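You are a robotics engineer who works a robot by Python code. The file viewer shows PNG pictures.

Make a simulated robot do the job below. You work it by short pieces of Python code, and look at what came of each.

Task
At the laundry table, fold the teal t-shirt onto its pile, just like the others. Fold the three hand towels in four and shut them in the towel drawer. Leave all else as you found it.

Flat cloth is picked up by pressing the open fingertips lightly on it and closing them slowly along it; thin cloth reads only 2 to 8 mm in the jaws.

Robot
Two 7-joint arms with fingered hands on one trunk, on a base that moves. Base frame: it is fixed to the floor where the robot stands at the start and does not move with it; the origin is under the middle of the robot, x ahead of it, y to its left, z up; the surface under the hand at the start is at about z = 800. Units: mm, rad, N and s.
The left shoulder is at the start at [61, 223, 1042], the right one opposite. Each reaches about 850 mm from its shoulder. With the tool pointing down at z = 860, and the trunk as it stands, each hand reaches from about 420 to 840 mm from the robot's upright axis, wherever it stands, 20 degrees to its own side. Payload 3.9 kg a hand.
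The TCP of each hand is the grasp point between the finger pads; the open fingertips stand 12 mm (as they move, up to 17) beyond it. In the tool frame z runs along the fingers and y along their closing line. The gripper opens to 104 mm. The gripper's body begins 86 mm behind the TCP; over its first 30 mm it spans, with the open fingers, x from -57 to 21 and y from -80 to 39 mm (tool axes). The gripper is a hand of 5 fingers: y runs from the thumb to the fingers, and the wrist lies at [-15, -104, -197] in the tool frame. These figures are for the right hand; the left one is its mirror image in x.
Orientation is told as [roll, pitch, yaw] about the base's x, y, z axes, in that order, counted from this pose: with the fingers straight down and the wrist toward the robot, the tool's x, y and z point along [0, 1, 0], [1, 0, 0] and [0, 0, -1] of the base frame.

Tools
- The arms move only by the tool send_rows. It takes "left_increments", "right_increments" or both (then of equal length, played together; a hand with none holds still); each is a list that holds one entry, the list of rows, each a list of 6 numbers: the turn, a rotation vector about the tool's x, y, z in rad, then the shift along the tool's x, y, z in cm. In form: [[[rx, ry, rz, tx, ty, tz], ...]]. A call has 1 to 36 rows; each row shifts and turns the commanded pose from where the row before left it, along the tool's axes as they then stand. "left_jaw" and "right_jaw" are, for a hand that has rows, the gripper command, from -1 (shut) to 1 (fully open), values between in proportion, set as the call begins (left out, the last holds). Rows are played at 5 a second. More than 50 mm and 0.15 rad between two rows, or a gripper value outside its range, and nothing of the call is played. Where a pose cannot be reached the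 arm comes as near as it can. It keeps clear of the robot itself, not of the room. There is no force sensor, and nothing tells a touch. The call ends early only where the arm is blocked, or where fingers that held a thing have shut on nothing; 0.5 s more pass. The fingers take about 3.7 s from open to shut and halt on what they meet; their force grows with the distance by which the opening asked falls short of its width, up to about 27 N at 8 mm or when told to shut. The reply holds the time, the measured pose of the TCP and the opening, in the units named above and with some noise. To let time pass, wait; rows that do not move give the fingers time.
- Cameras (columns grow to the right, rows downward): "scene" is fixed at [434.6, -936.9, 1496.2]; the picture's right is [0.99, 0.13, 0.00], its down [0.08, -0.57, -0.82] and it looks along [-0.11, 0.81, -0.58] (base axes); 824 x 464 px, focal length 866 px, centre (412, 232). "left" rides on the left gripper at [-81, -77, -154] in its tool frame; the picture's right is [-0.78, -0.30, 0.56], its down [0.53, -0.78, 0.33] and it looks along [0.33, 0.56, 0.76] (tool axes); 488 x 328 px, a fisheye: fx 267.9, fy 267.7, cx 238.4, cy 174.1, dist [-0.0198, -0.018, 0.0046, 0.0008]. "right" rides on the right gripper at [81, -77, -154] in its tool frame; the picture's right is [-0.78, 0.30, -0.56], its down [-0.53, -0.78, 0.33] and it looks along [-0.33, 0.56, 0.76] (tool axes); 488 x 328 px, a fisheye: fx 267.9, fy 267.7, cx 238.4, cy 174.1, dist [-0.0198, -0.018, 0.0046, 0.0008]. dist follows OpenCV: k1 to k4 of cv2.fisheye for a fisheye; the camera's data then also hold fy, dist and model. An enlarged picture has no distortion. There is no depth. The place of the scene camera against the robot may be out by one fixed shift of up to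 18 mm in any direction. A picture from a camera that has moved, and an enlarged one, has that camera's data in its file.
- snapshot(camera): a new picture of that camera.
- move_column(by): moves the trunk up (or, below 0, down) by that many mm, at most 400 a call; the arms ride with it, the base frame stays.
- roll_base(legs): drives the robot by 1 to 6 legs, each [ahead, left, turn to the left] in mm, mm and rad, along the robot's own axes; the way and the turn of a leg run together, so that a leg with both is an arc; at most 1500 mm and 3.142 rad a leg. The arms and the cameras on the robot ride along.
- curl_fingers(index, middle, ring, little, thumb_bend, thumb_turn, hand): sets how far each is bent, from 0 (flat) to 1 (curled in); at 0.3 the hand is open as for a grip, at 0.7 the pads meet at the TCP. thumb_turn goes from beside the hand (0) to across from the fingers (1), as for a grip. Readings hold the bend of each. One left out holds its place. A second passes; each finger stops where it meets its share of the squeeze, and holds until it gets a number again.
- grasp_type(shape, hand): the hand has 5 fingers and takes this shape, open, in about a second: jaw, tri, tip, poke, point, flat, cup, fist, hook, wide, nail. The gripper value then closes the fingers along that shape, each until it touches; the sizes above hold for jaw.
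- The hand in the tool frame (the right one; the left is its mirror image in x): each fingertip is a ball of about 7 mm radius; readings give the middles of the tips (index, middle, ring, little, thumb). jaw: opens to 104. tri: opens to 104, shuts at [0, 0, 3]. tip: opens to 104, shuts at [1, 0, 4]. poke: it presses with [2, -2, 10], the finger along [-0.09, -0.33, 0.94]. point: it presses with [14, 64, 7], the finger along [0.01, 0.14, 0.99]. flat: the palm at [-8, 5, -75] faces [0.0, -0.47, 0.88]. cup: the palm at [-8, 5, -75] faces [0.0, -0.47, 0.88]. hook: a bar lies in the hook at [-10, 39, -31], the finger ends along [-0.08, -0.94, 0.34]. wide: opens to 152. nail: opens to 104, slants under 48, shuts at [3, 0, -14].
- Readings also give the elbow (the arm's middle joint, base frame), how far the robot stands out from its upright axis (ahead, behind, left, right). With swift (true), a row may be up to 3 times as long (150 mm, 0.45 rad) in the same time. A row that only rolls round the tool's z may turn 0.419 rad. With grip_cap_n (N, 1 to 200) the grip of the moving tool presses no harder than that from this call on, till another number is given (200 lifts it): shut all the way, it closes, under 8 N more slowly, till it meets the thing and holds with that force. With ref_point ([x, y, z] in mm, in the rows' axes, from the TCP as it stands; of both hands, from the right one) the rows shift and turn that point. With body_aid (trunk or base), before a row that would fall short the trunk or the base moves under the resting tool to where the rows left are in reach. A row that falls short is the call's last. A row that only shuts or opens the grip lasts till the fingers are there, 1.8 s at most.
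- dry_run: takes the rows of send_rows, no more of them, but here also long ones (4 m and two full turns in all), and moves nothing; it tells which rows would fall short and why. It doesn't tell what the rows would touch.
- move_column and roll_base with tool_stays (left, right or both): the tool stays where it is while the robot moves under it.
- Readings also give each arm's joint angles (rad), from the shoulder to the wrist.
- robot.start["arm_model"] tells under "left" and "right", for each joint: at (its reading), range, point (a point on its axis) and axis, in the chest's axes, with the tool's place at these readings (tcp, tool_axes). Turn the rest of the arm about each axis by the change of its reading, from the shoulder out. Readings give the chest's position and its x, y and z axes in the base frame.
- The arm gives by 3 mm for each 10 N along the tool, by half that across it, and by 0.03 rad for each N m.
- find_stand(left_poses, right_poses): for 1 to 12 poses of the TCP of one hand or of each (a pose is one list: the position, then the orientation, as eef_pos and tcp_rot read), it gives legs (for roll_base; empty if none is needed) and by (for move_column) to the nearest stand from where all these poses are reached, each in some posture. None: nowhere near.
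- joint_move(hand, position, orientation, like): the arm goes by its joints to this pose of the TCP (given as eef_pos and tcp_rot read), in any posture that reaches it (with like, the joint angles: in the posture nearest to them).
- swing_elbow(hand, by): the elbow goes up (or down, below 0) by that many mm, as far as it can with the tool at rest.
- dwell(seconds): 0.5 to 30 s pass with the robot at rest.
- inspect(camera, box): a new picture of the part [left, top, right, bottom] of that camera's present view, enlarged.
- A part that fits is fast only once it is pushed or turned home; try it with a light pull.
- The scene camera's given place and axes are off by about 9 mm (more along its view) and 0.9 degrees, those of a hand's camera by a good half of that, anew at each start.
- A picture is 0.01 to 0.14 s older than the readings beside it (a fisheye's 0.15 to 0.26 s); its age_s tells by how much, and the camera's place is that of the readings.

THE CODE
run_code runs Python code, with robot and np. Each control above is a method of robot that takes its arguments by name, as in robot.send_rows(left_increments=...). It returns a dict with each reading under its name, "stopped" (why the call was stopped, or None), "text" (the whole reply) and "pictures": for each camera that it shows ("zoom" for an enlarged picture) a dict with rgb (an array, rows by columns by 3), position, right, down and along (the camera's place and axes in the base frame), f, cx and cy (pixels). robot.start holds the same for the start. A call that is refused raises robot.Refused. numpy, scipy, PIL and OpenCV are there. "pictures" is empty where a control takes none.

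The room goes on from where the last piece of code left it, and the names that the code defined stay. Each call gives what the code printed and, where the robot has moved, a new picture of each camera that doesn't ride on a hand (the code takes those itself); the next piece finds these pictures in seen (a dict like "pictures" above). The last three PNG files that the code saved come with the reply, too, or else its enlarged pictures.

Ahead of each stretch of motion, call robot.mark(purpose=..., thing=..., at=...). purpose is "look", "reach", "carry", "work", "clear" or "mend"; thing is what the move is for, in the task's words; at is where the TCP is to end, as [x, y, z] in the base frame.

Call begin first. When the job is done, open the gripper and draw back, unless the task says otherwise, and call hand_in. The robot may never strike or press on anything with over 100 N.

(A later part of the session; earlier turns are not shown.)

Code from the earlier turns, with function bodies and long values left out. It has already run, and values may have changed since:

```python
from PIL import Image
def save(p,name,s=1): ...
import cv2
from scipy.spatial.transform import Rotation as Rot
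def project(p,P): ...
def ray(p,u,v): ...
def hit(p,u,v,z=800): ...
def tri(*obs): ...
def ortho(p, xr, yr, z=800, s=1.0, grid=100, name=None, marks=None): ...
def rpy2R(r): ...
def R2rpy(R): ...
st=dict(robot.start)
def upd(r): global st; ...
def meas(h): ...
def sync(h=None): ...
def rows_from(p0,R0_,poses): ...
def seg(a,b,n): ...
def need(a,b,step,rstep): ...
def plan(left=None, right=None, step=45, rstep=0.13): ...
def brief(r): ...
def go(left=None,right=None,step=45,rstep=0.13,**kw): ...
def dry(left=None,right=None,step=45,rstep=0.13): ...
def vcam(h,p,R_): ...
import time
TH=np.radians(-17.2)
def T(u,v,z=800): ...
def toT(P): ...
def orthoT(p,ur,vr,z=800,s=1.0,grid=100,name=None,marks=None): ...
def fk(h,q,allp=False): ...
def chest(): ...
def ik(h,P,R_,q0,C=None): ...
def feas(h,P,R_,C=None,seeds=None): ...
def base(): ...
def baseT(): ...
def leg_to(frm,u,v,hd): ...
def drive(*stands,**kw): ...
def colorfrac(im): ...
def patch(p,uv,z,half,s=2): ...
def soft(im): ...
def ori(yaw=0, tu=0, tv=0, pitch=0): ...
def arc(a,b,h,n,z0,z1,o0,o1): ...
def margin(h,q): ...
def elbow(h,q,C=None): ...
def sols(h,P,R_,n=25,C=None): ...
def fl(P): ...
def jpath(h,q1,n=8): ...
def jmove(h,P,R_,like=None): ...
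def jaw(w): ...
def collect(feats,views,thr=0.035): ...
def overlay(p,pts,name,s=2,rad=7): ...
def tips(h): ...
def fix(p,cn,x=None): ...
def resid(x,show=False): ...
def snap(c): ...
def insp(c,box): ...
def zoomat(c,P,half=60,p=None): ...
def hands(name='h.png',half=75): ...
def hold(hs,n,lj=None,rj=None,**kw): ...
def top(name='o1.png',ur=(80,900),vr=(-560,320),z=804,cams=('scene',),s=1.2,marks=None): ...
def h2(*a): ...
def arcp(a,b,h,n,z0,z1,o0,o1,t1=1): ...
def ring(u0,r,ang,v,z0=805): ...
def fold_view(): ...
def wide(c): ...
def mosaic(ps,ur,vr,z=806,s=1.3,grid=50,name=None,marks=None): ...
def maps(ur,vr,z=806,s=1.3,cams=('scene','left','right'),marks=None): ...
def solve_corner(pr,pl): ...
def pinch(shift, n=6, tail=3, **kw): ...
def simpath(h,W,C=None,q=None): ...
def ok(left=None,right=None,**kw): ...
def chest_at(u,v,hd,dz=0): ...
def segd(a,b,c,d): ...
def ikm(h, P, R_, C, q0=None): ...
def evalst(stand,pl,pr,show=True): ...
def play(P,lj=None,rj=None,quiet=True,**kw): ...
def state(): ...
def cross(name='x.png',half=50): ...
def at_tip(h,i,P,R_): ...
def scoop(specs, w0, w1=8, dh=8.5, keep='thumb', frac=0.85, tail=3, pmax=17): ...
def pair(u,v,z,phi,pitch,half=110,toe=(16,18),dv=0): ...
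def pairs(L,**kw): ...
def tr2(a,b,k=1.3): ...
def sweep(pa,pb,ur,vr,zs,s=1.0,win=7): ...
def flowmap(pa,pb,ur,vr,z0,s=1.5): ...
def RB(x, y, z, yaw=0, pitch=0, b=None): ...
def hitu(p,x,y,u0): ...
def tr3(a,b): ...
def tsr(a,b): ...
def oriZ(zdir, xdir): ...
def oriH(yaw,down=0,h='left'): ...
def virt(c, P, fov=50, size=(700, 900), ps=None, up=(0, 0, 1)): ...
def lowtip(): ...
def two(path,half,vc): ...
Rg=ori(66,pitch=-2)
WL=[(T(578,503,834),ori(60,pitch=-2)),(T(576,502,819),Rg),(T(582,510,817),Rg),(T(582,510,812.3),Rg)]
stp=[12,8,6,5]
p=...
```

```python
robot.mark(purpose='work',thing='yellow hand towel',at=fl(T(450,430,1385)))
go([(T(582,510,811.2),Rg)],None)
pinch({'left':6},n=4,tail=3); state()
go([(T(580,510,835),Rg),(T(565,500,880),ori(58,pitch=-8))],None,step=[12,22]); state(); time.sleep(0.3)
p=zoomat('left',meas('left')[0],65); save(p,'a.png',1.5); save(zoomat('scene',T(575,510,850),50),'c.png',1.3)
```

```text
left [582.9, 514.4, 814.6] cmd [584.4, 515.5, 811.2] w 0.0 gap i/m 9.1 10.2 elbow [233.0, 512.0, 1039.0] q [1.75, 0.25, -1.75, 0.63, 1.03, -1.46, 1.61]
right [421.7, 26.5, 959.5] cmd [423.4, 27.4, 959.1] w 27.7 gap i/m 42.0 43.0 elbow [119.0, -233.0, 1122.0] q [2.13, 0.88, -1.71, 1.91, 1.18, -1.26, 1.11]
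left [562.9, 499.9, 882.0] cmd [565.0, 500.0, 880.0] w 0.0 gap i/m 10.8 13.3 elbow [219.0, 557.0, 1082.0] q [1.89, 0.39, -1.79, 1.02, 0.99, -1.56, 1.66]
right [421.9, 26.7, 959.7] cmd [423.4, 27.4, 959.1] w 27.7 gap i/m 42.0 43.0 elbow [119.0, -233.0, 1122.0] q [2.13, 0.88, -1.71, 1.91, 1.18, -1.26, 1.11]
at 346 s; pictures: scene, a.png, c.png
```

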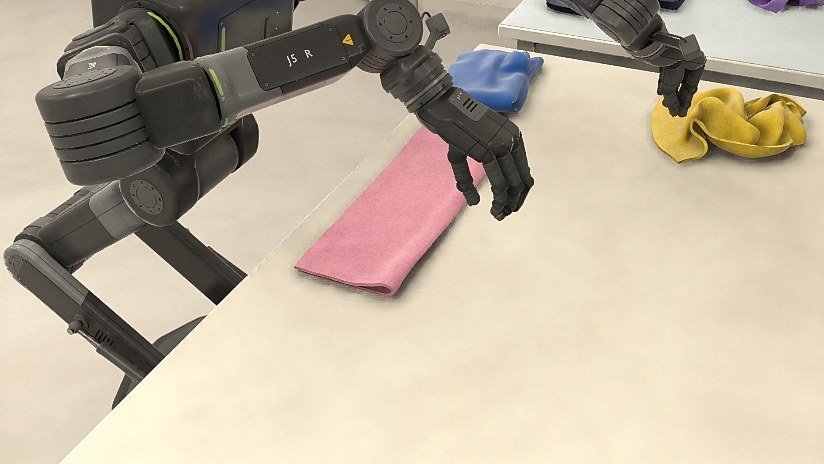

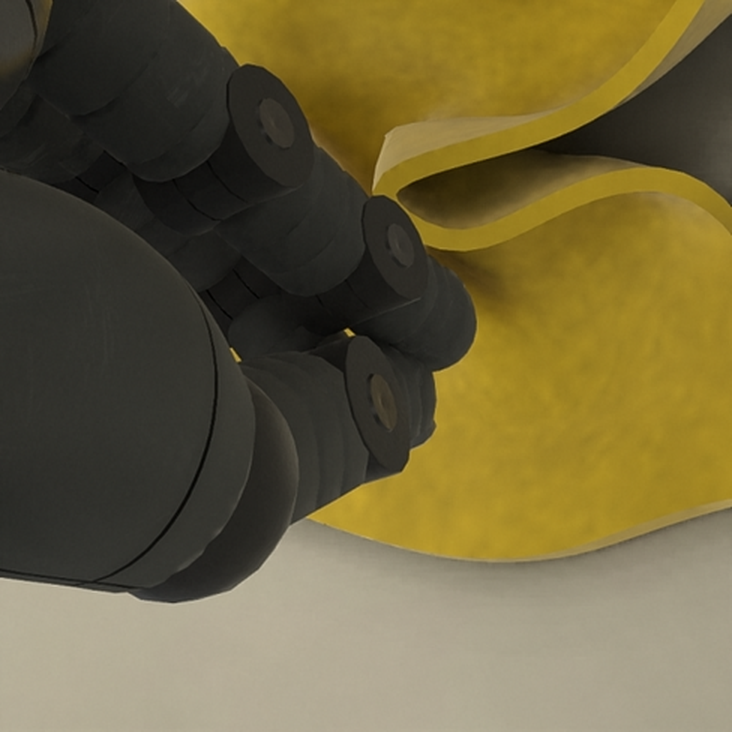

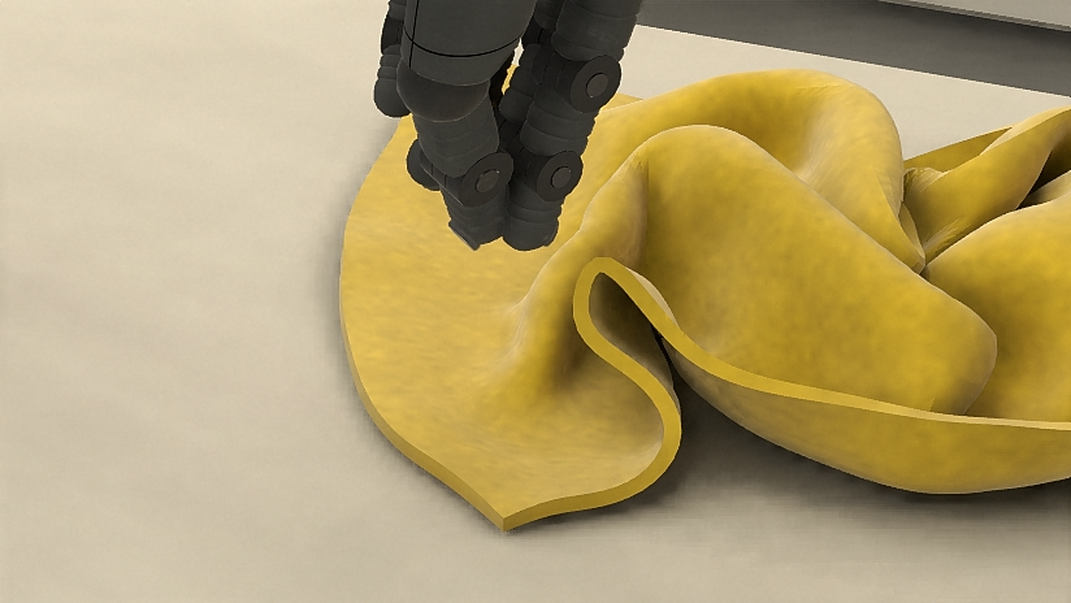

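```python
p=zoomat('left',T(580,510,805),60); ps=zoomat('scene',T(575,530,820),40)
Image.fromarray(np.hstack([cv2.resize(p['rgb'],(700,700),interpolation=cv2.INTER_CUBIC),cv2.resize(ps['rgb'][:,180:644],(700,700),interpolation=cv2.INTER_CUBIC)])).save('a.png')
mosaic([p]+wide('left')[::-1],(490,660),(450,640),z=805,s=4.5,name='b.png');
```

```text
at 346 s; pictures: a.png, b.png
```

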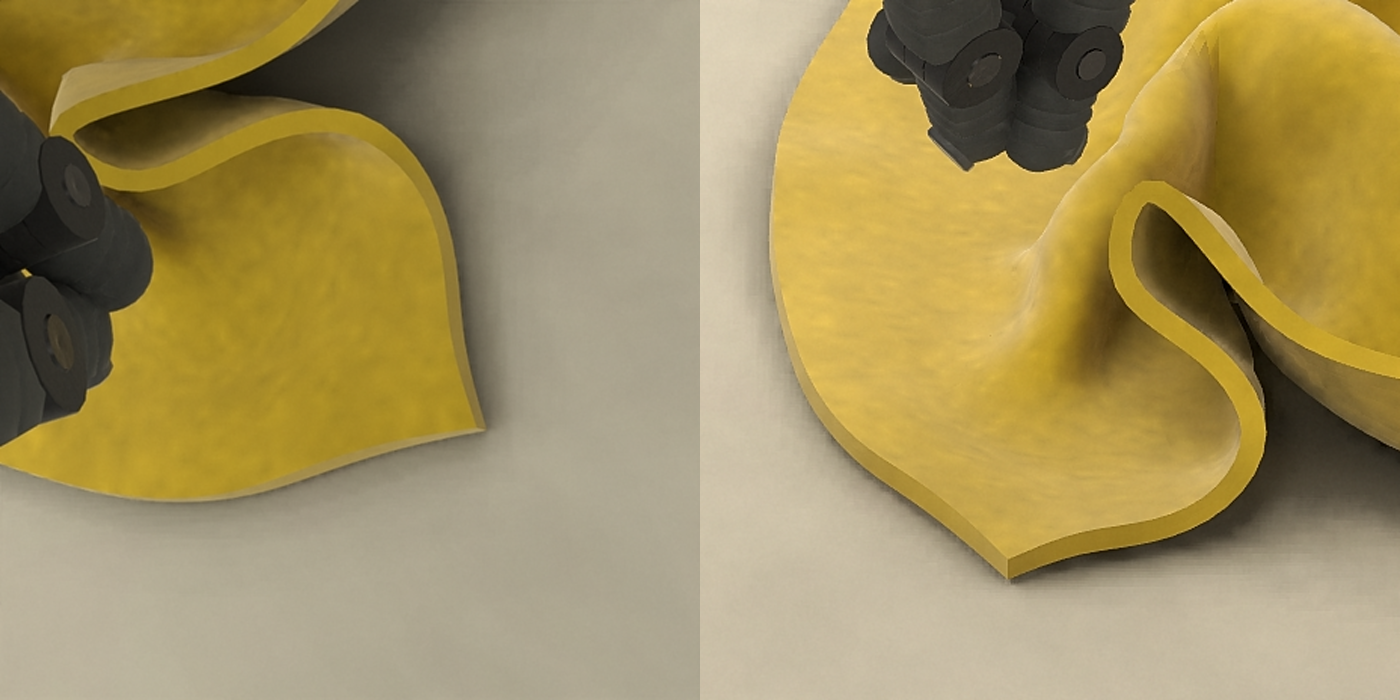

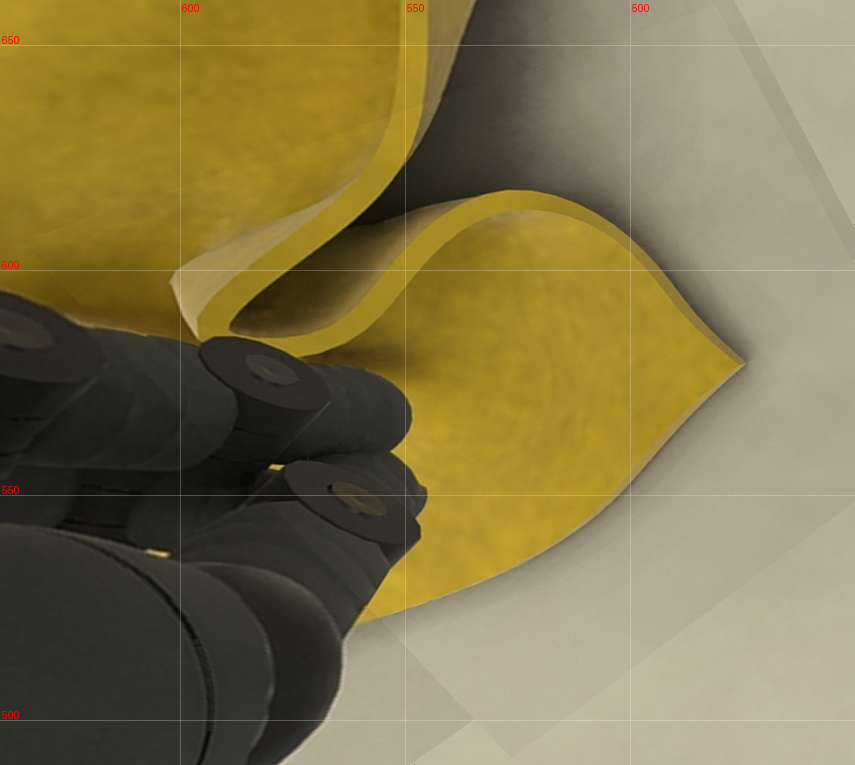

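```python
Rg=ori(68,pitch=-2); d=np.array([np.cos(np.radians(68)),np.sin(np.radians(68))]); TH0=np.array([576.5,491.5])
robot.mark(purpose='mend',thing='yellow hand towel',at=fl(T(*(TH0+29*d),811)))
WL=[(T(*(TH0+10*d),845),Rg),(T(*(TH0+14*d),819),Rg),(T(*(TH0+29*d),816),Rg),(T(*(TH0+29*d),810.8),Rg)]
stp=[22,11,5,3]
if ok(WL,None,step=stp):
    go(WL,None,step=stp,lj=jaw(43)); state(); print([toT(t).round(1).tolist() for t in tips('left')]); time.sleep(0.3)
    p=zoomat('left',T(585,515,810),60); save(p,'a.png',1.5); save(zoomat('scene',T(595,510,820),40),'c.png',1.3)
```

```text
left [586.4, 518.0, 814.6] cmd [587.4, 518.4, 810.8] w 41.0 gap i/m 58.2 57.6 elbow [235.0, 498.0, 1035.0] q [1.74, 0.2, -1.73, 0.53, 1.02, -1.46, 1.58]
right [421.5, 26.5, 959.8] cmd [423.4, 27.4, 959.1] w 27.7 gap i/m 42.0 43.0 elbow [119.0, -233.0, 1122.0] q [2.13, 0.88, -1.71, 1.91, 1.18, -1.26, 1.11]
[[603.3, 542.5, 811.5], [586.9, 547.8, 812.4], [572.5, 555.5, 815.5], [559.0, 562.0, 826.9], [575.4, 491.5, 810.6]]
at 349 s; pictures: scene, a.png, c.png
```

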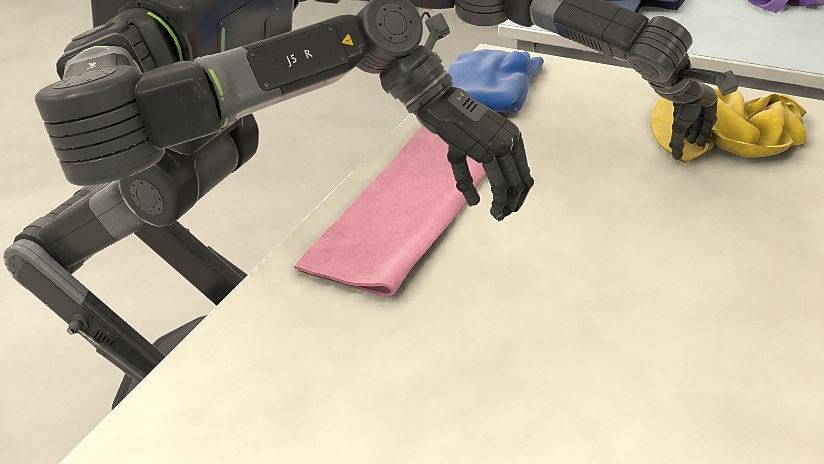

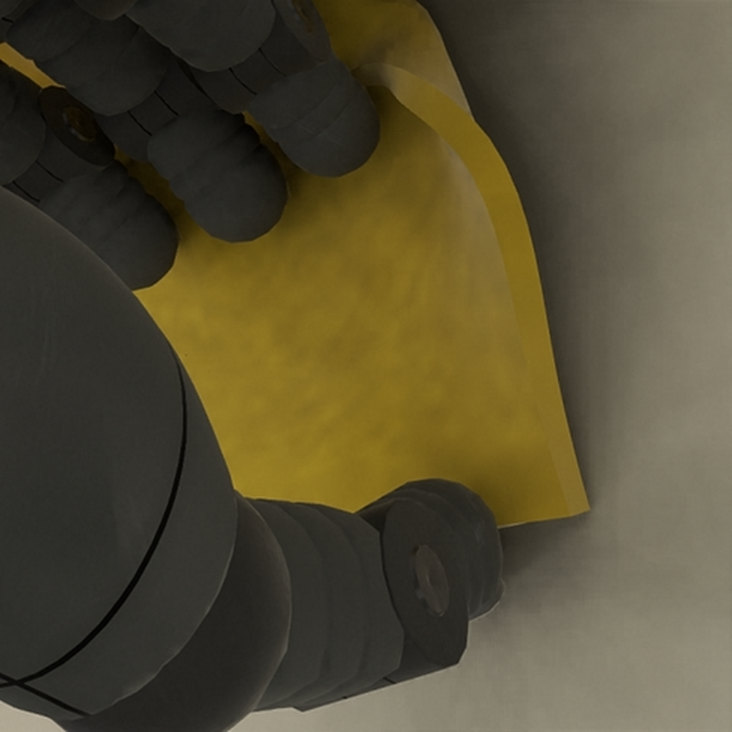

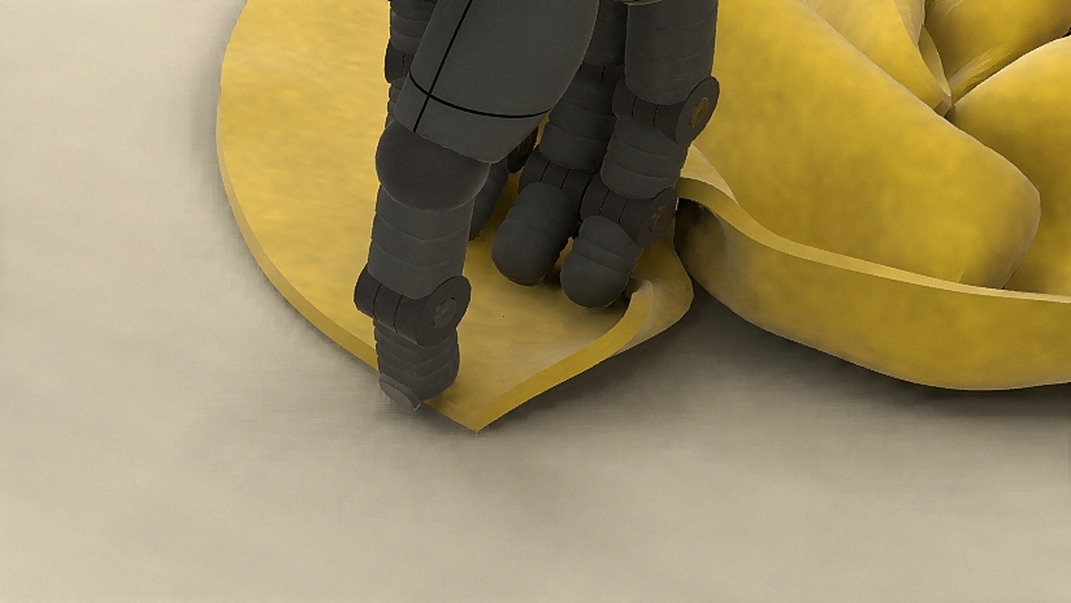

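```python
go([(T(586,515,809.3),ori(68,pitch=-6.3))],None,step=3)
print([toT(t).round(1).tolist() for t in tips('left')])
scoop({'left':68},42,w1=9,dh=-6.0,keep='fingers',frac=0.7,pmax=14); state(); time.sleep(0.3)
print([toT(t).round(1).tolist() for t in tips('left')])
p=zoomat('left',T(590,525,810),60); save(p,'a.png',1.5); save(zoomat('scene',T(595,520,820),40),'c.png',1.3)
```

```text
[[601.2, 538.7, 815.3], [586.0, 546.1, 813.8], [570.1, 552.3, 818.0], [556.8, 557.8, 829.4], [574.7, 490.0, 808.2]]
left [588.6, 523.0, 815.7] cmd [590.3, 525.7, 809.3] w 0.0 gap i/m 16.8 18.6 elbow [235.0, 498.0, 1030.0] q [1.73, 0.2, -1.82, 0.64, 0.87, -1.49, 1.73]
right [421.1, 26.0, 959.8] cmd [423.4, 27.4, 959.1] w 27.7 gap i/m 42.0 43.0 elbow [119.0, -233.0, 1122.0] q [2.13, 0.87, -1.71, 1.91, 1.18, -1.26, 1.11]
[[596.8, 524.5, 812.5], [580.3, 532.7, 812.1], [561.9, 532.6, 815.3], [549.3, 538.0, 827.6], [583.7, 514.7, 809.0]]
at 353 s; pictures: scene, a.png, c.png
```

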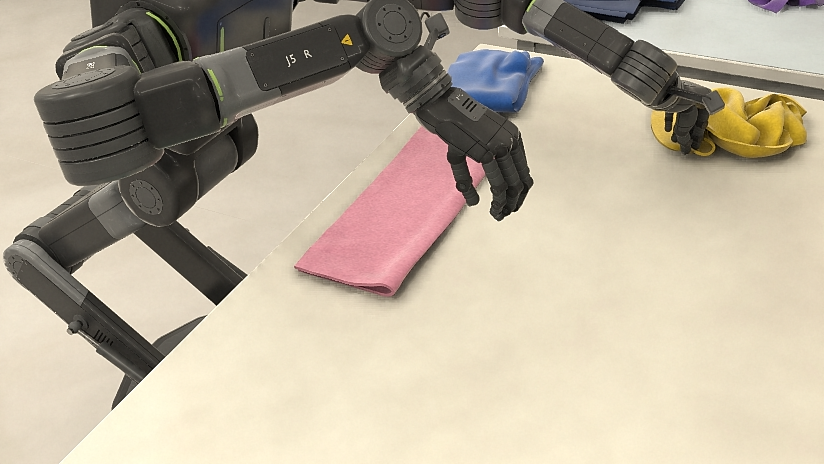

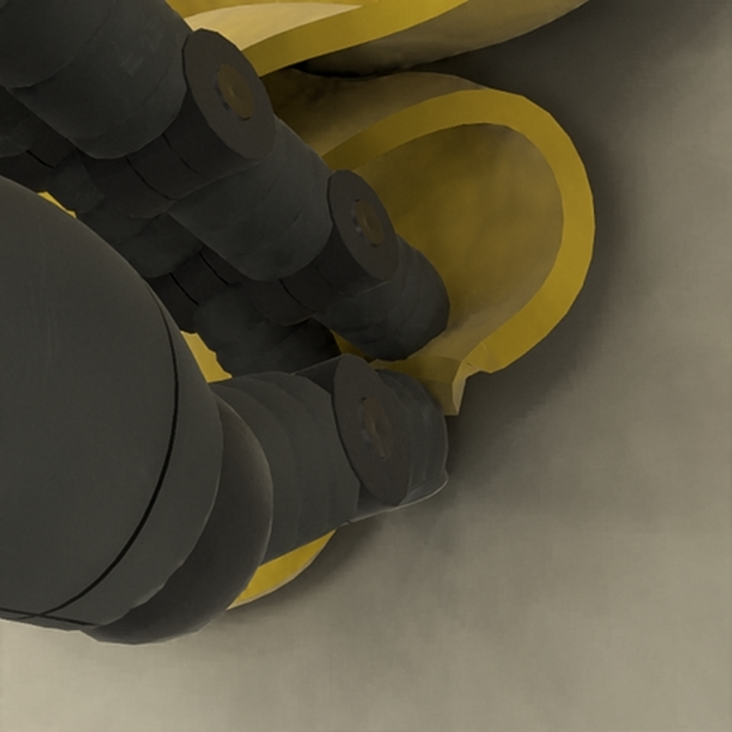

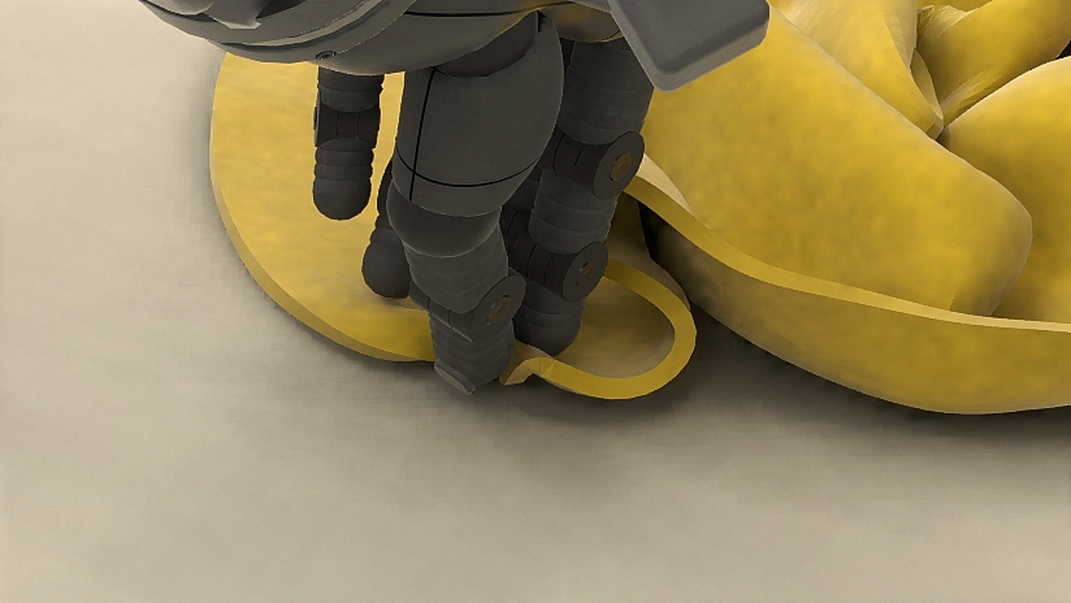

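```python
robot.mark(purpose='work',thing='yellow hand towel',at=fl(T(450,430,1385)))
go([(T(588,523,835),ori(68,pitch=-14)),(T(575,515,885),ori(62,pitch=-14))],None,step=[9,15]); state(); time.sleep(0.3)
p=zoomat('left',meas('left')[0],55); save(p,'a.png',1.5); save(zoomat('scene',T(575,510,850),50),'c.png',1.3)
```

```text
left [572.9, 514.3, 887.6] cmd [575.0, 515.0, 885.0] w 0.0 gap i/m 16.1 18.0 elbow [224.0, 540.0, 1080.0] q [1.88, 0.34, -1.83, 0.95, 0.91, -1.58, 1.7]
right [421.9, 26.7, 959.6] cmd [423.4, 27.4, 959.1] w 27.7 gap i/m 42.0 43.0 elbow [119.0, -233.0, 1123.0] q [2.13, 0.88, -1.71, 1.91, 1.18, -1.26, 1.11]
at 355 s; pictures: scene, a.png, c.png
```

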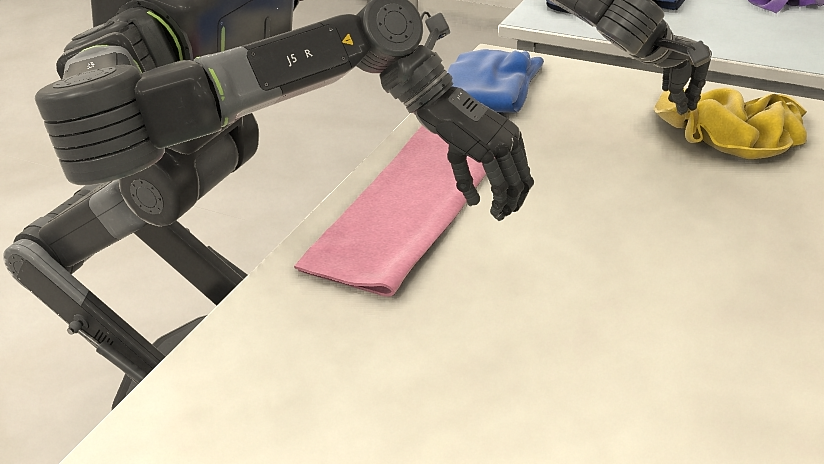

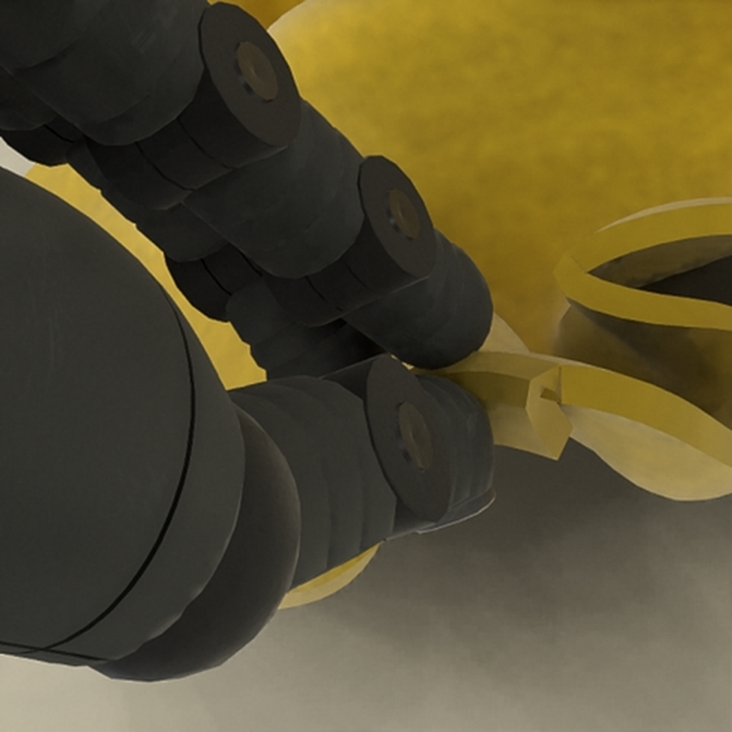

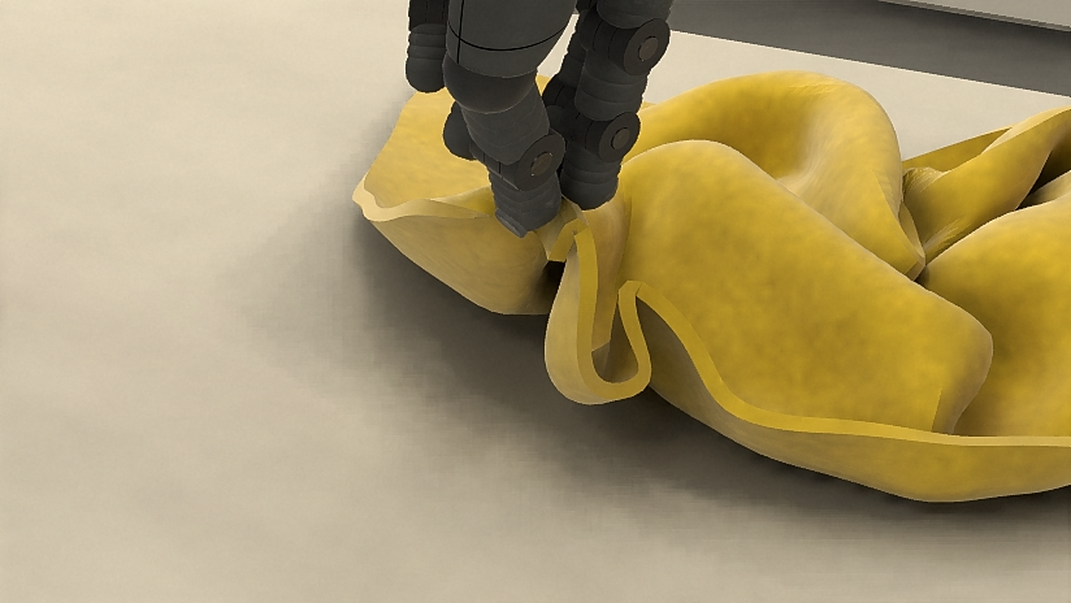

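```python
WL=[(T(560,500,980),ori(52,pitch=-15)),(T(535,470,1130),ori(35,pitch=-20)),(T(510,440,1290),ori(12,pitch=-30)),(T(500,430,1385),ori(0,pitch=-38))]
WR=[(T(415,25,985),ori(12,pitch=-8)),(T(405,30,1030),oriH(45,55,'right')),(T(395,50,1080),oriH(58,25,'right')),(T(390,65,1095),oriH(62,12,'right'))]
stp=[22,32,32,25]
if ok(WL,WR,step=stp): go(WL,WR,step=stp,rj=jaw(36))
state(); time.sleep(2.5)
vr=virt('right',T(510,430,1090),fov=66,size=(560,1000)); vl=virt('left',T(505,430,1250),fov=70,size=(560,1000))
Image.fromarray(np.hstack([vl['rgb'],vr['rgb']])).save('a.png')
```

```text
left [496.3, 428.8, 1386.9] cmd [500.0, 430.0, 1385.0] w 0.0 gap i/m 17.0 18.5 elbow [123.0, 573.0, 1262.0] q [2.54, 0.44, -1.43, 0.94, 1.23, -1.24, 0.53]
right [387.6, 64.9, 1096.1] cmd [390.0, 65.0, 1095.0] w 37.2 gap i/m 51.6 52.3 elbow [29.0, -299.0, 1061.0] q [1.88, 1.25, -1.41, 2.25, 0.73, -0.7, 2.48]
at 364 s; pictures: scene, a.png
```

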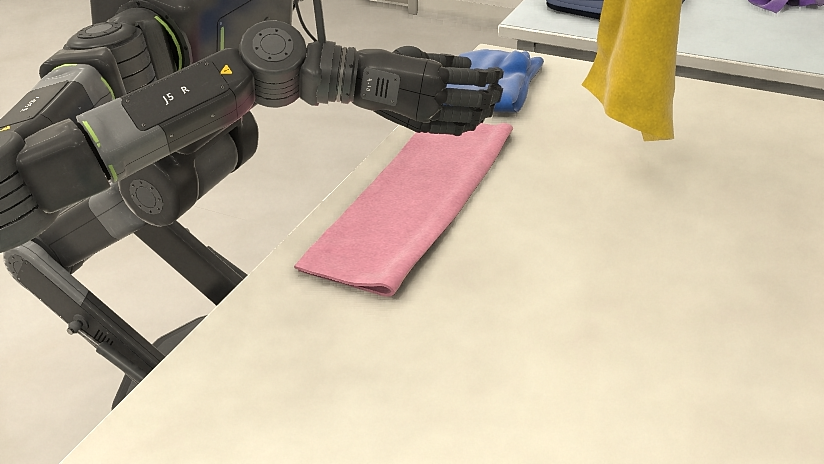

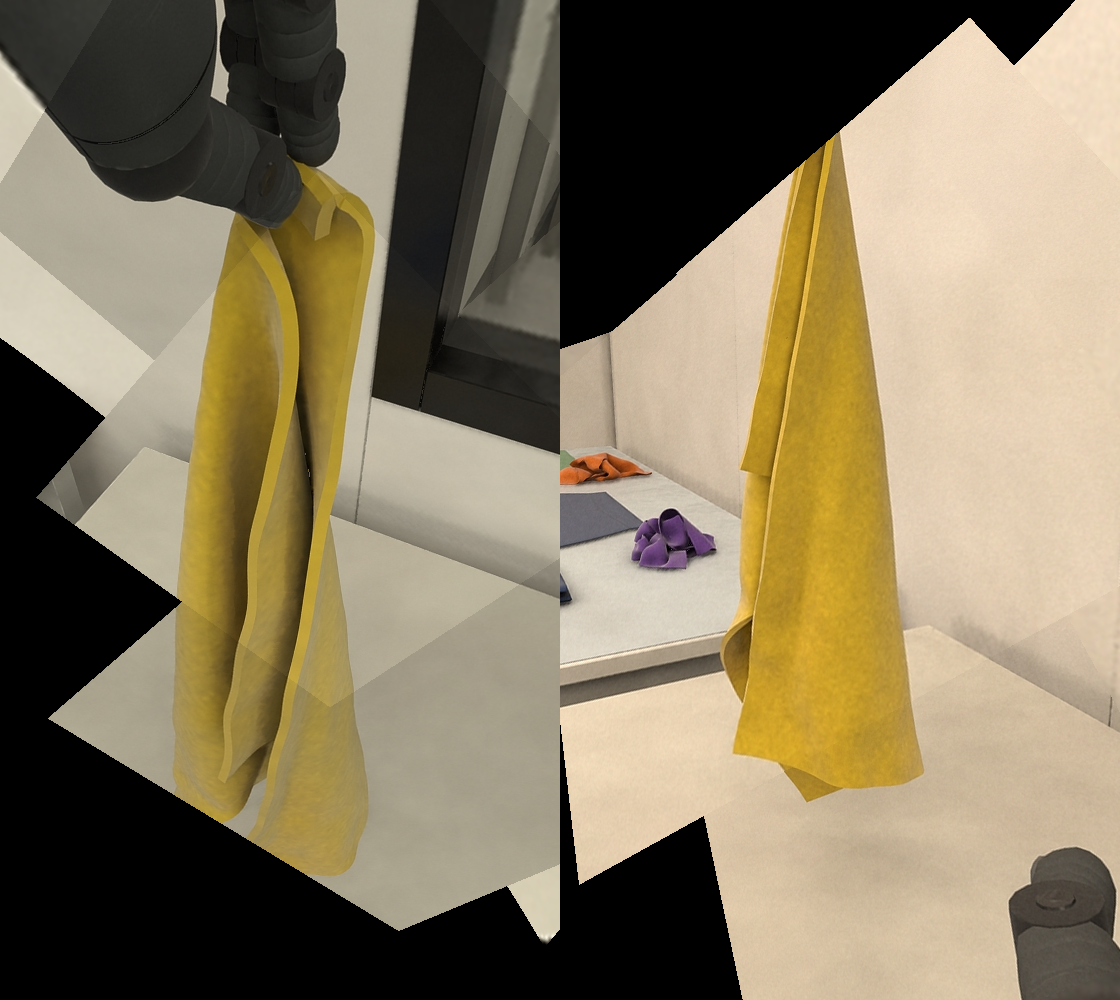

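```python
v2=virt('right',T(500,420,930),fov=24,size=(700,700)); v3=virt('scene',T(505,420,930),fov=11,size=(700,700))
Image.fromarray(np.hstack([v2['rgb'],v3['rgb']])).save('a.png'); print(toT(v2['position']).round())
```

```text
[ 255.  -14. 1205.]
at 368 s; pictures: a.png
```

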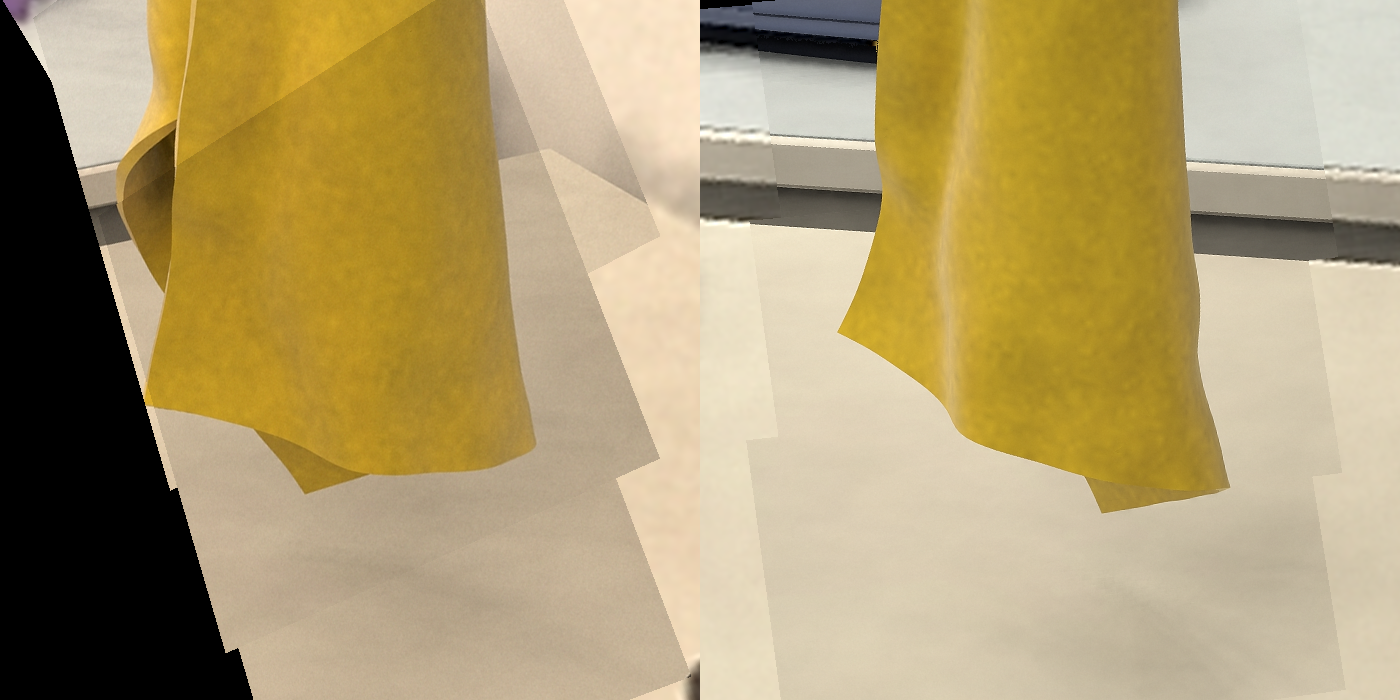

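```python
X,e=tri((v2,145,404),(v3,137,332)); print('D',toT(X).round(),e)
hs=np.array([(137,332),(170,350),(205,372),(240,398),(262,433),(300,448),(390,476),(490,491)],float); tt=np.linspace(0,7,300); hx=np.interp(tt,range(8),hs[:,0]); hy=np.interp(tt,range(8),hs[:,1])
for q in[(200,412),(257,429),(310,452),(370,473),(450,472)]:
    best=min([tri((v2,*q),(v3,x,y)) for x,y in zip(hx,hy)],key=lambda t:t[1][0]); print(q,toT(best[0]).round(),best[1])
X,e=tri((v2,305,493),(v3,402,513)); print('C',toT(X).round(),e)
b=tuple(baseT().round())
for yl in(0,40,60,75):
    for pos in[(470,330),(450,260)]:
        print(yl,pos,end=' '); evalst(b,(T(*pos,1385),ori(yl,pitch=-30)),(T(pos[0]-20,pos[1]-60,975),oriH(-35+yl,5,'right')))
```

```text
D [424. 423. 930.] [0.6, 0.6]
(200, 412) [443. 420. 922.] [0.0, 0.0]
(257, 429) [461. 415. 913.] [0.0, 0.0]
(310, 452) [473. 400. 908.] [0.0, 0.0]
(370, 473) [487. 383. 907.] [1.9, 1.9]
(450, 472) [495. 348. 924.] [1.7, 1.7]
C [515. 485. 829.] [0.7, 0.7]
0 (470, 330) (np.float64(-151.0), np.float64(228.0), np.float64(0.0)) l e0 m0.36(j6) q4 0.74 elb[172, 442, 1238] r e97 m0.01(j6) q4 1.09 elb[191, 146, 1135] gap 244
0 (450, 260) (np.float64(-151.0), np.float64(228.0), np.float64(0.0)) l e0 m0.27(j2) q4 0.69 elb[161, 399, 1246] r e47 m0.01(j6) q4 1.21 elb[182, 144, 1160] gap 235
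40 (470, 330) (np.float64(-151.0), np.float64(228.0), np.float64(0.0)) l e25 m0.07(j2) q4 0.14 elb[113, 337, 1272] r e0 m0.11(j2) q4 1.49 elb[136, 114, 832] gap 273
40 (450, 260) (np.float64(-151.0), np.float64(228.0), np.float64(0.0)) l e40 m0.01(j2) q4 0.16 elb[97, 309, 1269] r e0 m0.20(j6) q4 1.78 elb[133, 53, 807] gap 273
60 (470, 330) (np.float64(-151.0), np.float64(228.0), np.float64(0.0)) l e70 m0.05(j2) q4 0.13 elb[117, 321, 1259] r e1 m0.31(j6) q4 1.79 elb[182, 5, 860] gap 257
60 (450, 260) (np.float64(-151.0), np.float64(228.0), np.float64(0.0)) l e89 m0.01(j2) q4 0.25 elb[107, 309, 1261] r e0 m0.24(j6) q4 2.03 elb[182, -74, 878] gap 268
75 (470, 330) (np.float64(-151.0), np.float64(228.0), np.float64(0.0)) l e109 m0.02(j2) q4 0.13 elb[122, 312, 1249] r e1 m0.29(j7) q4 1.92 elb[184, -59, 877] gap 256
75 (450, 260) (np.float64(-151.0), np.float64(228.0), np.float64(0.0)) l e130 m0.01(j2) q4 0.28 elb[113, 309, 1256] r e0 m0.01(j5) q4 2.12 elb[160, -130, 881] gap 276
at 368 s; pictures: none, as the robot has not moved
```

```python
C0=chest_at(*baseT()); res=[]
def mg(h,P,R_):
    q,e=ikm(h,P,R_,C0); pts=[C0[0]+C0[1]@a for a in fk(h,q,True)[2]]; return e,margin(h,q).min(),q,toT(pts[3])
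import itertools
t0=time.time()
Lok={}
for x,y,yl in itertools.product((480,540),(60,120,190),(20,40,55)):
    best=max([(mg('left',T(-150+x,228+y,1375),ori(yl,pitch=p)),p) for p in(-25,-45)],key=lambda t:(t[0][0]<2)*t[0][1])
    (e,m,q,el),p=best
    if e>2 or m<0.15: continue
    c,s=np.cos(np.radians(yl)),np.sin(np.radians(yl)); G=np.array([-150+x,228+y])+np.array([c*-52-s*-9,s*-52+c*-9])
    out=[]
    for dl,dn in((15,10),(15,30)):
        e2,m2,q2,el2=mg('right',T(*G,942),oriH(-10+yl+dl,dn,'right')); out.append('e%.0f m%.2f elb%s'%(e2,m2,el2.round().astype(int).tolist()))
    print(x,y,yl,p,'L m%.2f'%m,G.round(),out)
print(time.time()-t0)
```

```text
480 190 20 -45 L m0.18 [284. 392.] ['e0 m0.01 elb[74, 149, 797]', 'e86 m0.01 elb[227, 88, 1037]']
540 60 20 -25 L m0.19 [344. 262.] ['e0 m0.20 elb[102, 33, 778]', 'e45 m0.01 elb[233, -44, 1025]']
540 120 20 -45 L m0.20 [344. 322.] ['e0 m0.15 elb[116, 78, 798]', 'e48 m0.01 elb[237, 19, 1028]']
540 190 20 -45 L m0.22 [344. 392.] ['e0 m0.08 elb[133, 128, 835]', 'e40 m0.01 elb[224, 99, 1031]']
1.0398356914520264
at 368 s; pictures: none, as the robot has not moved
```

```python
for x,y,zl,yl,p in[(600,150,1385,20,-35),(560,130,1385,20,-35),(560,160,1400,25,-30),(520,160,1400,25,-25),(560,180,1385,30,-25),(540,200,1385,35,-20)]:
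    e,m,q,el=mg('left',T(-150+x,228+y,zl),ori(yl,pitch=p))
    c,s=np.cos(np.radians(yl)),np.sin(np.radians(yl)); G=np.array([-150+x,228+y])+np.array([c*-52-s*-9,s*-52+c*-9]); out=[]
    for yr,dn in((35,0),(45,0),(45,10),(55,5)):
        e2,m2,q2,el2=mg('right',T(*G,zl-433),oriH(yr,dn,'right')); out.append('%d/%d e%.0f m%.2f %s'%(yr,dn,e2,m2,el2.round().astype(int).tolist()))
    print(x,y,zl,yl,p,'L e%.0f m%.2f j%d'%(e,m,margin('left',q).argmin()+1),G.round(),out)
```

```text
600 150 1385 20 -35 L e0 m0.18 j6 [404. 352.] ['35/0 e2 m0.34 [151, 45, 823]', '45/0 e0 m0.30 [154, 7, 824]', '45/10 e0 m0.27 [200, -5, 889]', '55/5 e1 m0.31 [179, -37, 860]']
560 130 1385 20 -35 L e0 m0.21 j6 [364. 332.] ['35/0 e0 m0.20 [188, 12, 869]', '45/0 e0 m0.17 [202, -30, 897]', '45/10 e0 m0.25 [199, -22, 890]', '55/5 e1 m0.40 [155, -47, 831]']
560 160 1400 25 -30 L e0 m0.22 j6 [367. 358.] ['35/0 e1 m0.29 [163, 50, 839]', '45/0 e0 m0.36 [121, 36, 793]', '45/10 e1 m0.33 [187, 16, 867]', '55/5 e1 m0.33 [180, -27, 860]']
520 160 1400 25 -25 L e0 m0.14 j6 [327. 358.] ['35/0 e0 m0.20 [154, 57, 830]', '45/0 e1 m0.36 [111, 39, 786]', '45/10 e1 m0.19 [189, 22, 872]', '55/5 e0 m0.22 [196, -27, 885]']
560 180 1385 30 -25 L e0 m0.19 j6 [369. 374.] ['35/0 e1 m0.26 [134, 71, 812]', '45/0 e2 m0.31 [105, 52, 783]', '45/10 e1 m0.38 [172, 33, 847]', '55/5 e0 m0.26 [185, -17, 865]']
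540 200 1385 35 -20 L e0 m0.14 j6 [353. 391.] ['35/0 e1 m0.18 [105, 97, 795]', '45/0 e0 m0.30 [119, 58, 795]', '45/10 e0 m0.26 [197, 40, 887]', '55/5 e1 m0.24 [188, 0, 869]']
at 368 s; pictures: none, as the robot has not moved
```

```python
print([l for l in st['text'].split('\n') if 'trunk' in l or 'allow' in l] if 'text' in st else st.keys())
am=robot.start['arm_model']['left']; print([ (j['range']) for j in (am['joints'] if 'joints' in am else am)] if isinstance(am,(list,dict)) and 'joints' in am else am)
# left hand turned farther with the fingers more level
for x,y,zl in[(600,150,1385),(600,220,1385),(650,200,1385)]:
  for yl in(40,60,80):
    o=[]
    for p,roll in[(-20,0),(-60,0),(-20,30),(-20,50),(-45,40)]:
        R_=ori(yl,pitch=p); R_=R_@Rot.from_euler('y',np.radians(-roll)).as_matrix()
        e,m,q,el=mg('left',T(-150+x,228+y,zl),R_); o.append('p%d r%d e%.0f m%.2f'%(p,roll,e,m))
    print(x,y,yl,o)
R_=ori(0)@Rot.from_euler('y',np.radians(-30)).as_matrix(); print((Rot.from_euler('z',-TH).as_matrix()@R_[:,2]).round(2))
```

```text
["left joints allow a turn about the tool's z of: [0.873, -1.047]", "right joints allow a turn about the tool's z of: [2.443, -0.873]", 'trunk travel left (down, up): [-168.0, 224.0]']
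{'at': [1.85546, 0.5709, -1.2336, 1.86087, 1.14546, -1.71548, 1.18229], 'range': [[-1.15192, 2.96706], [-0.40143, 2.56563], [-2.56563, 2.56563], [0.03491, 2.51327], [-2.86234, 2.86234], [-2.00713, 2.00713], [-3.00197, 3.00197]], 'point': [[38.4, 154.4, 0.3], [38.4, 223.9, 0.2], [117.8, 277.1, 23.5], [310.8, 385.1, 87.1], [342.9, 302.4, 130.6], [373.4, 114.2, 207.7], [413.8, 114.2, 170.4]], 'axis': [[-0.0002, -1.0, 0.0008], [-0.2822, 0.0008, 0.9594], [-0.8073, -0.5405, -0.237], [0.4378, -0.2792, -0.8546], [-0.1483, 0.9151, -0.3749], [-0.627, -0.3802, -0.6799], [-0.7354, 0.0009, 0.6777]], 'slides': [False, False, False, False, False, False, False], 'tcp': [511.5, 99.0, 32.4], 'tool_axes': [[-0.0004, 1.0, -0.0017], [0.9838, 0.0007, 0.1794], [0.1794, -0.0016, -0.9838]]}
600 150 40 ['p-20 r0 e27 m0.10', 'p-60 r0 e0 m0.28', 'p-20 r30 e0 m0.25', 'p-20 r50 e0 m0.38', 'p-45 r40 e1 m0.39']
600 150 60 ['p-20 r0 e63 m0.10', 'p-60 r0 e0 m0.14', 'p-20 r30 e0 m0.23', 'p-20 r50 e0 m0.21', 'p-45 r40 e0 m0.21']
600 150 80 ['p-20 r0 e107 m0.07', 'p-60 r0 e35 m0.01', 'p-20 r30 e15 m0.12', 'p-20 r50 e0 m0.19', 'p-45 r40 e1 m0.04']
600 220 40 ['p-20 r0 e13 m0.12', 'p-60 r0 e0 m0.27', 'p-20 r30 e0 m0.25', 'p-20 r50 e0 m0.42', 'p-45 r40 e0 m0.48']
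600 220 60 ['p-20 r0 e46 m0.10', 'p-60 r0 e0 m0.19', 'p-20 r30 e0 m0.22', 'p-20 r50 e0 m0.26', 'p-45 r40 e0 m0.24']
600 220 80 ['p-20 r0 e87 m0.09', 'p-60 r0 e9 m0.12', 'p-20 r30 e0 m0.23', 'p-20 r50 e0 m0.20', 'p-45 r40 e0 m0.08']
650 200 40 ['p-20 r0 e47 m0.10', 'p-60 r0 e0 m0.35', 'p-20 r30 e0 m0.39', 'p-20 r50 e0 m0.50', 'p-45 r40 e0 m0.60']
650 200 60 ['p-20 r0 e81 m0.09', 'p-60 r0 e0 m0.27', 'p-20 r30 e1 m0.27', 'p-20 r50 e0 m0.34', 'p-45 r40 e0 m0.36']
650 200 80 ['p-20 r0 e125 m0.10', 'p-60 r0 e52 m0.10', 'p-20 r30 e32 m0.10', 'p-20 r50 e0 m0.22', 'p-45 r40 e1 m0.28']
[-0.   -0.5  -0.87]
at 368 s; pictures: none, as the robot has not moved
```

```python
def oriR(yaw,pitch,roll): return ori(yaw,pitch=pitch)@Rot.from_euler('y',np.radians(-roll)).as_matrix()
for x,y,zl,yl in[(600,200,1385,65),(600,220,1400,75),(620,200,1385,70)]:
    e,m,q,el=mg('left',T(-150+x,228+y,zl),oriR(yl,-22,32))
    c,s=np.cos(np.radians(yl)),np.sin(np.radians(yl)); G=np.array([-150+x,228+y])+np.array([c*-52-s*-9,s*-52+c*-9]); out=[]
    for yr,dn in((65,5),(65,20),(80,5),(80,20),(80,30)):
        e2,m2,q2,el2=mg('right',T(*G,zl-433),oriH(yr,dn,'right')); out.append('%d/%d e%.0f m%.2f %s'%(yr,dn,e2,m2,el2.round().astype(int).tolist()))
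    print(x,y,zl,yl,'L e%.0f m%.2f j%d'%(e,m,margin('left',q).argmin()+1),G.round(),out)
print(ok([(T(455,435,1395),oriR(70,-22,32))],None))
```

```text
600 200 1385 65 L e0 m0.22 j6 [436. 377.] ['65/5 e0 m0.25 [196, -48, 892]', '65/20 e0 m0.30 [228, -52, 988]', '80/5 e0 m0.29 [199, -84, 917]', '80/20 e0 m0.33 [224, -85, 1024]', '80/30 e0 m0.54 [228, -73, 1059]']
600 220 1400 75 L e0 m0.21 j6 [445. 395.] ['65/5 e0 m0.26 [205, -29, 904]', '65/20 e0 m0.31 [233, -33, 1001]', '80/5 e0 m0.30 [210, -65, 931]', '80/20 e0 m0.34 [230, -66, 1038]', '80/30 e0 m0.62 [232, -54, 1059]']
620 200 1385 70 L e0 m0.19 j6 [461. 376.] ['65/5 e0 m0.26 [199, -44, 896]', '65/20 e0 m0.31 [229, -50, 994]', '80/5 e0 m0.30 [204, -78, 924]', '80/20 e0 m0.34 [226, -79, 1031]', '80/30 e0 m0.61 [229, -68, 1059]']
True
at 369 s; pictures: scene
```

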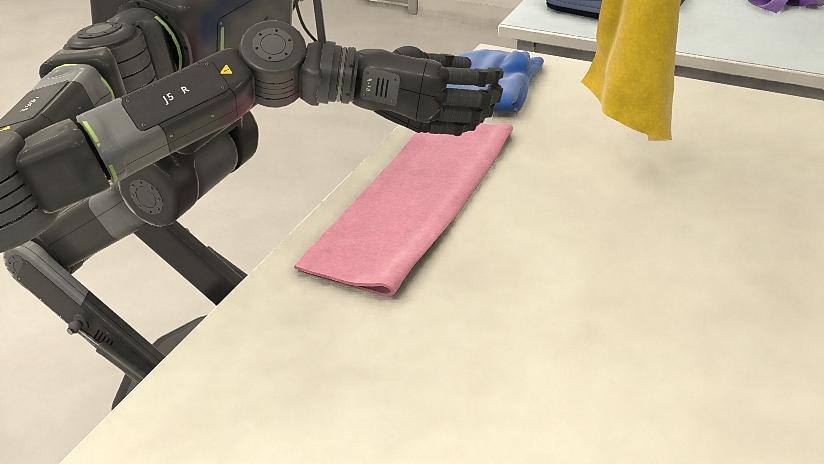

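```python
WL=[(T(455,440,1398),oriR(72,-22,32))]; WR=[(T(405,235,1005),oriH(76,18,'right'))]
if ok(WL,WR,step=20,rstep=0.09):
    robot.mark(purpose='reach',thing='yellow hand towel',at=fl(T(445,390,965)))
    go(WL,WR,step=20,rstep=0.09)
state(); time.sleep(3)
```

```text
left [451.9, 439.5, 1399.8] cmd [455.0, 440.0, 1398.0] w 0.0 gap i/m 16.3 19.0 elbow [114.0, 460.0, 1300.0] q [2.65, 0.09, -1.62, 0.61, 0.94, -1.79, 1.44]
right [403.5, 234.9, 1006.0] cmd [405.0, 235.0, 1005.0] w 37.2 gap i/m 51.6 52.3 elbow [155.0, -212.0, 1039.0] q [1.73, 0.78, -1.51, 2.09, 0.46, -0.71, 2.57]
at 372 s; pictures: scene
```

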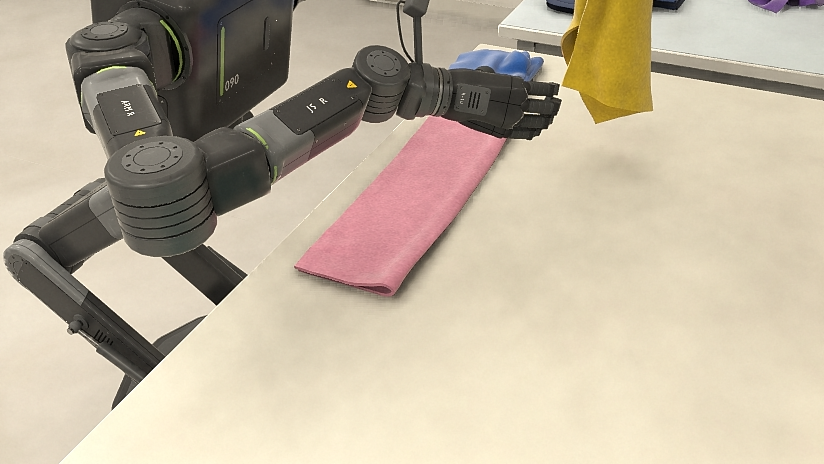

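```python
time.sleep(2.5)
v2=virt('right',T(450,400,950),fov=40,size=(700,700)); v3=virt('scene',T(460,400,940),fov=12,size=(700,700))
Image.fromarray(np.hstack([v2['rgb'],v3['rgb']])).save('a.png'); print(toT(v2['position']).round()); save(snap('left'),'b.png',2)
```

```text
[ 297.  137. 1128.]
at 374 s; pictures: a.png, b.png
```

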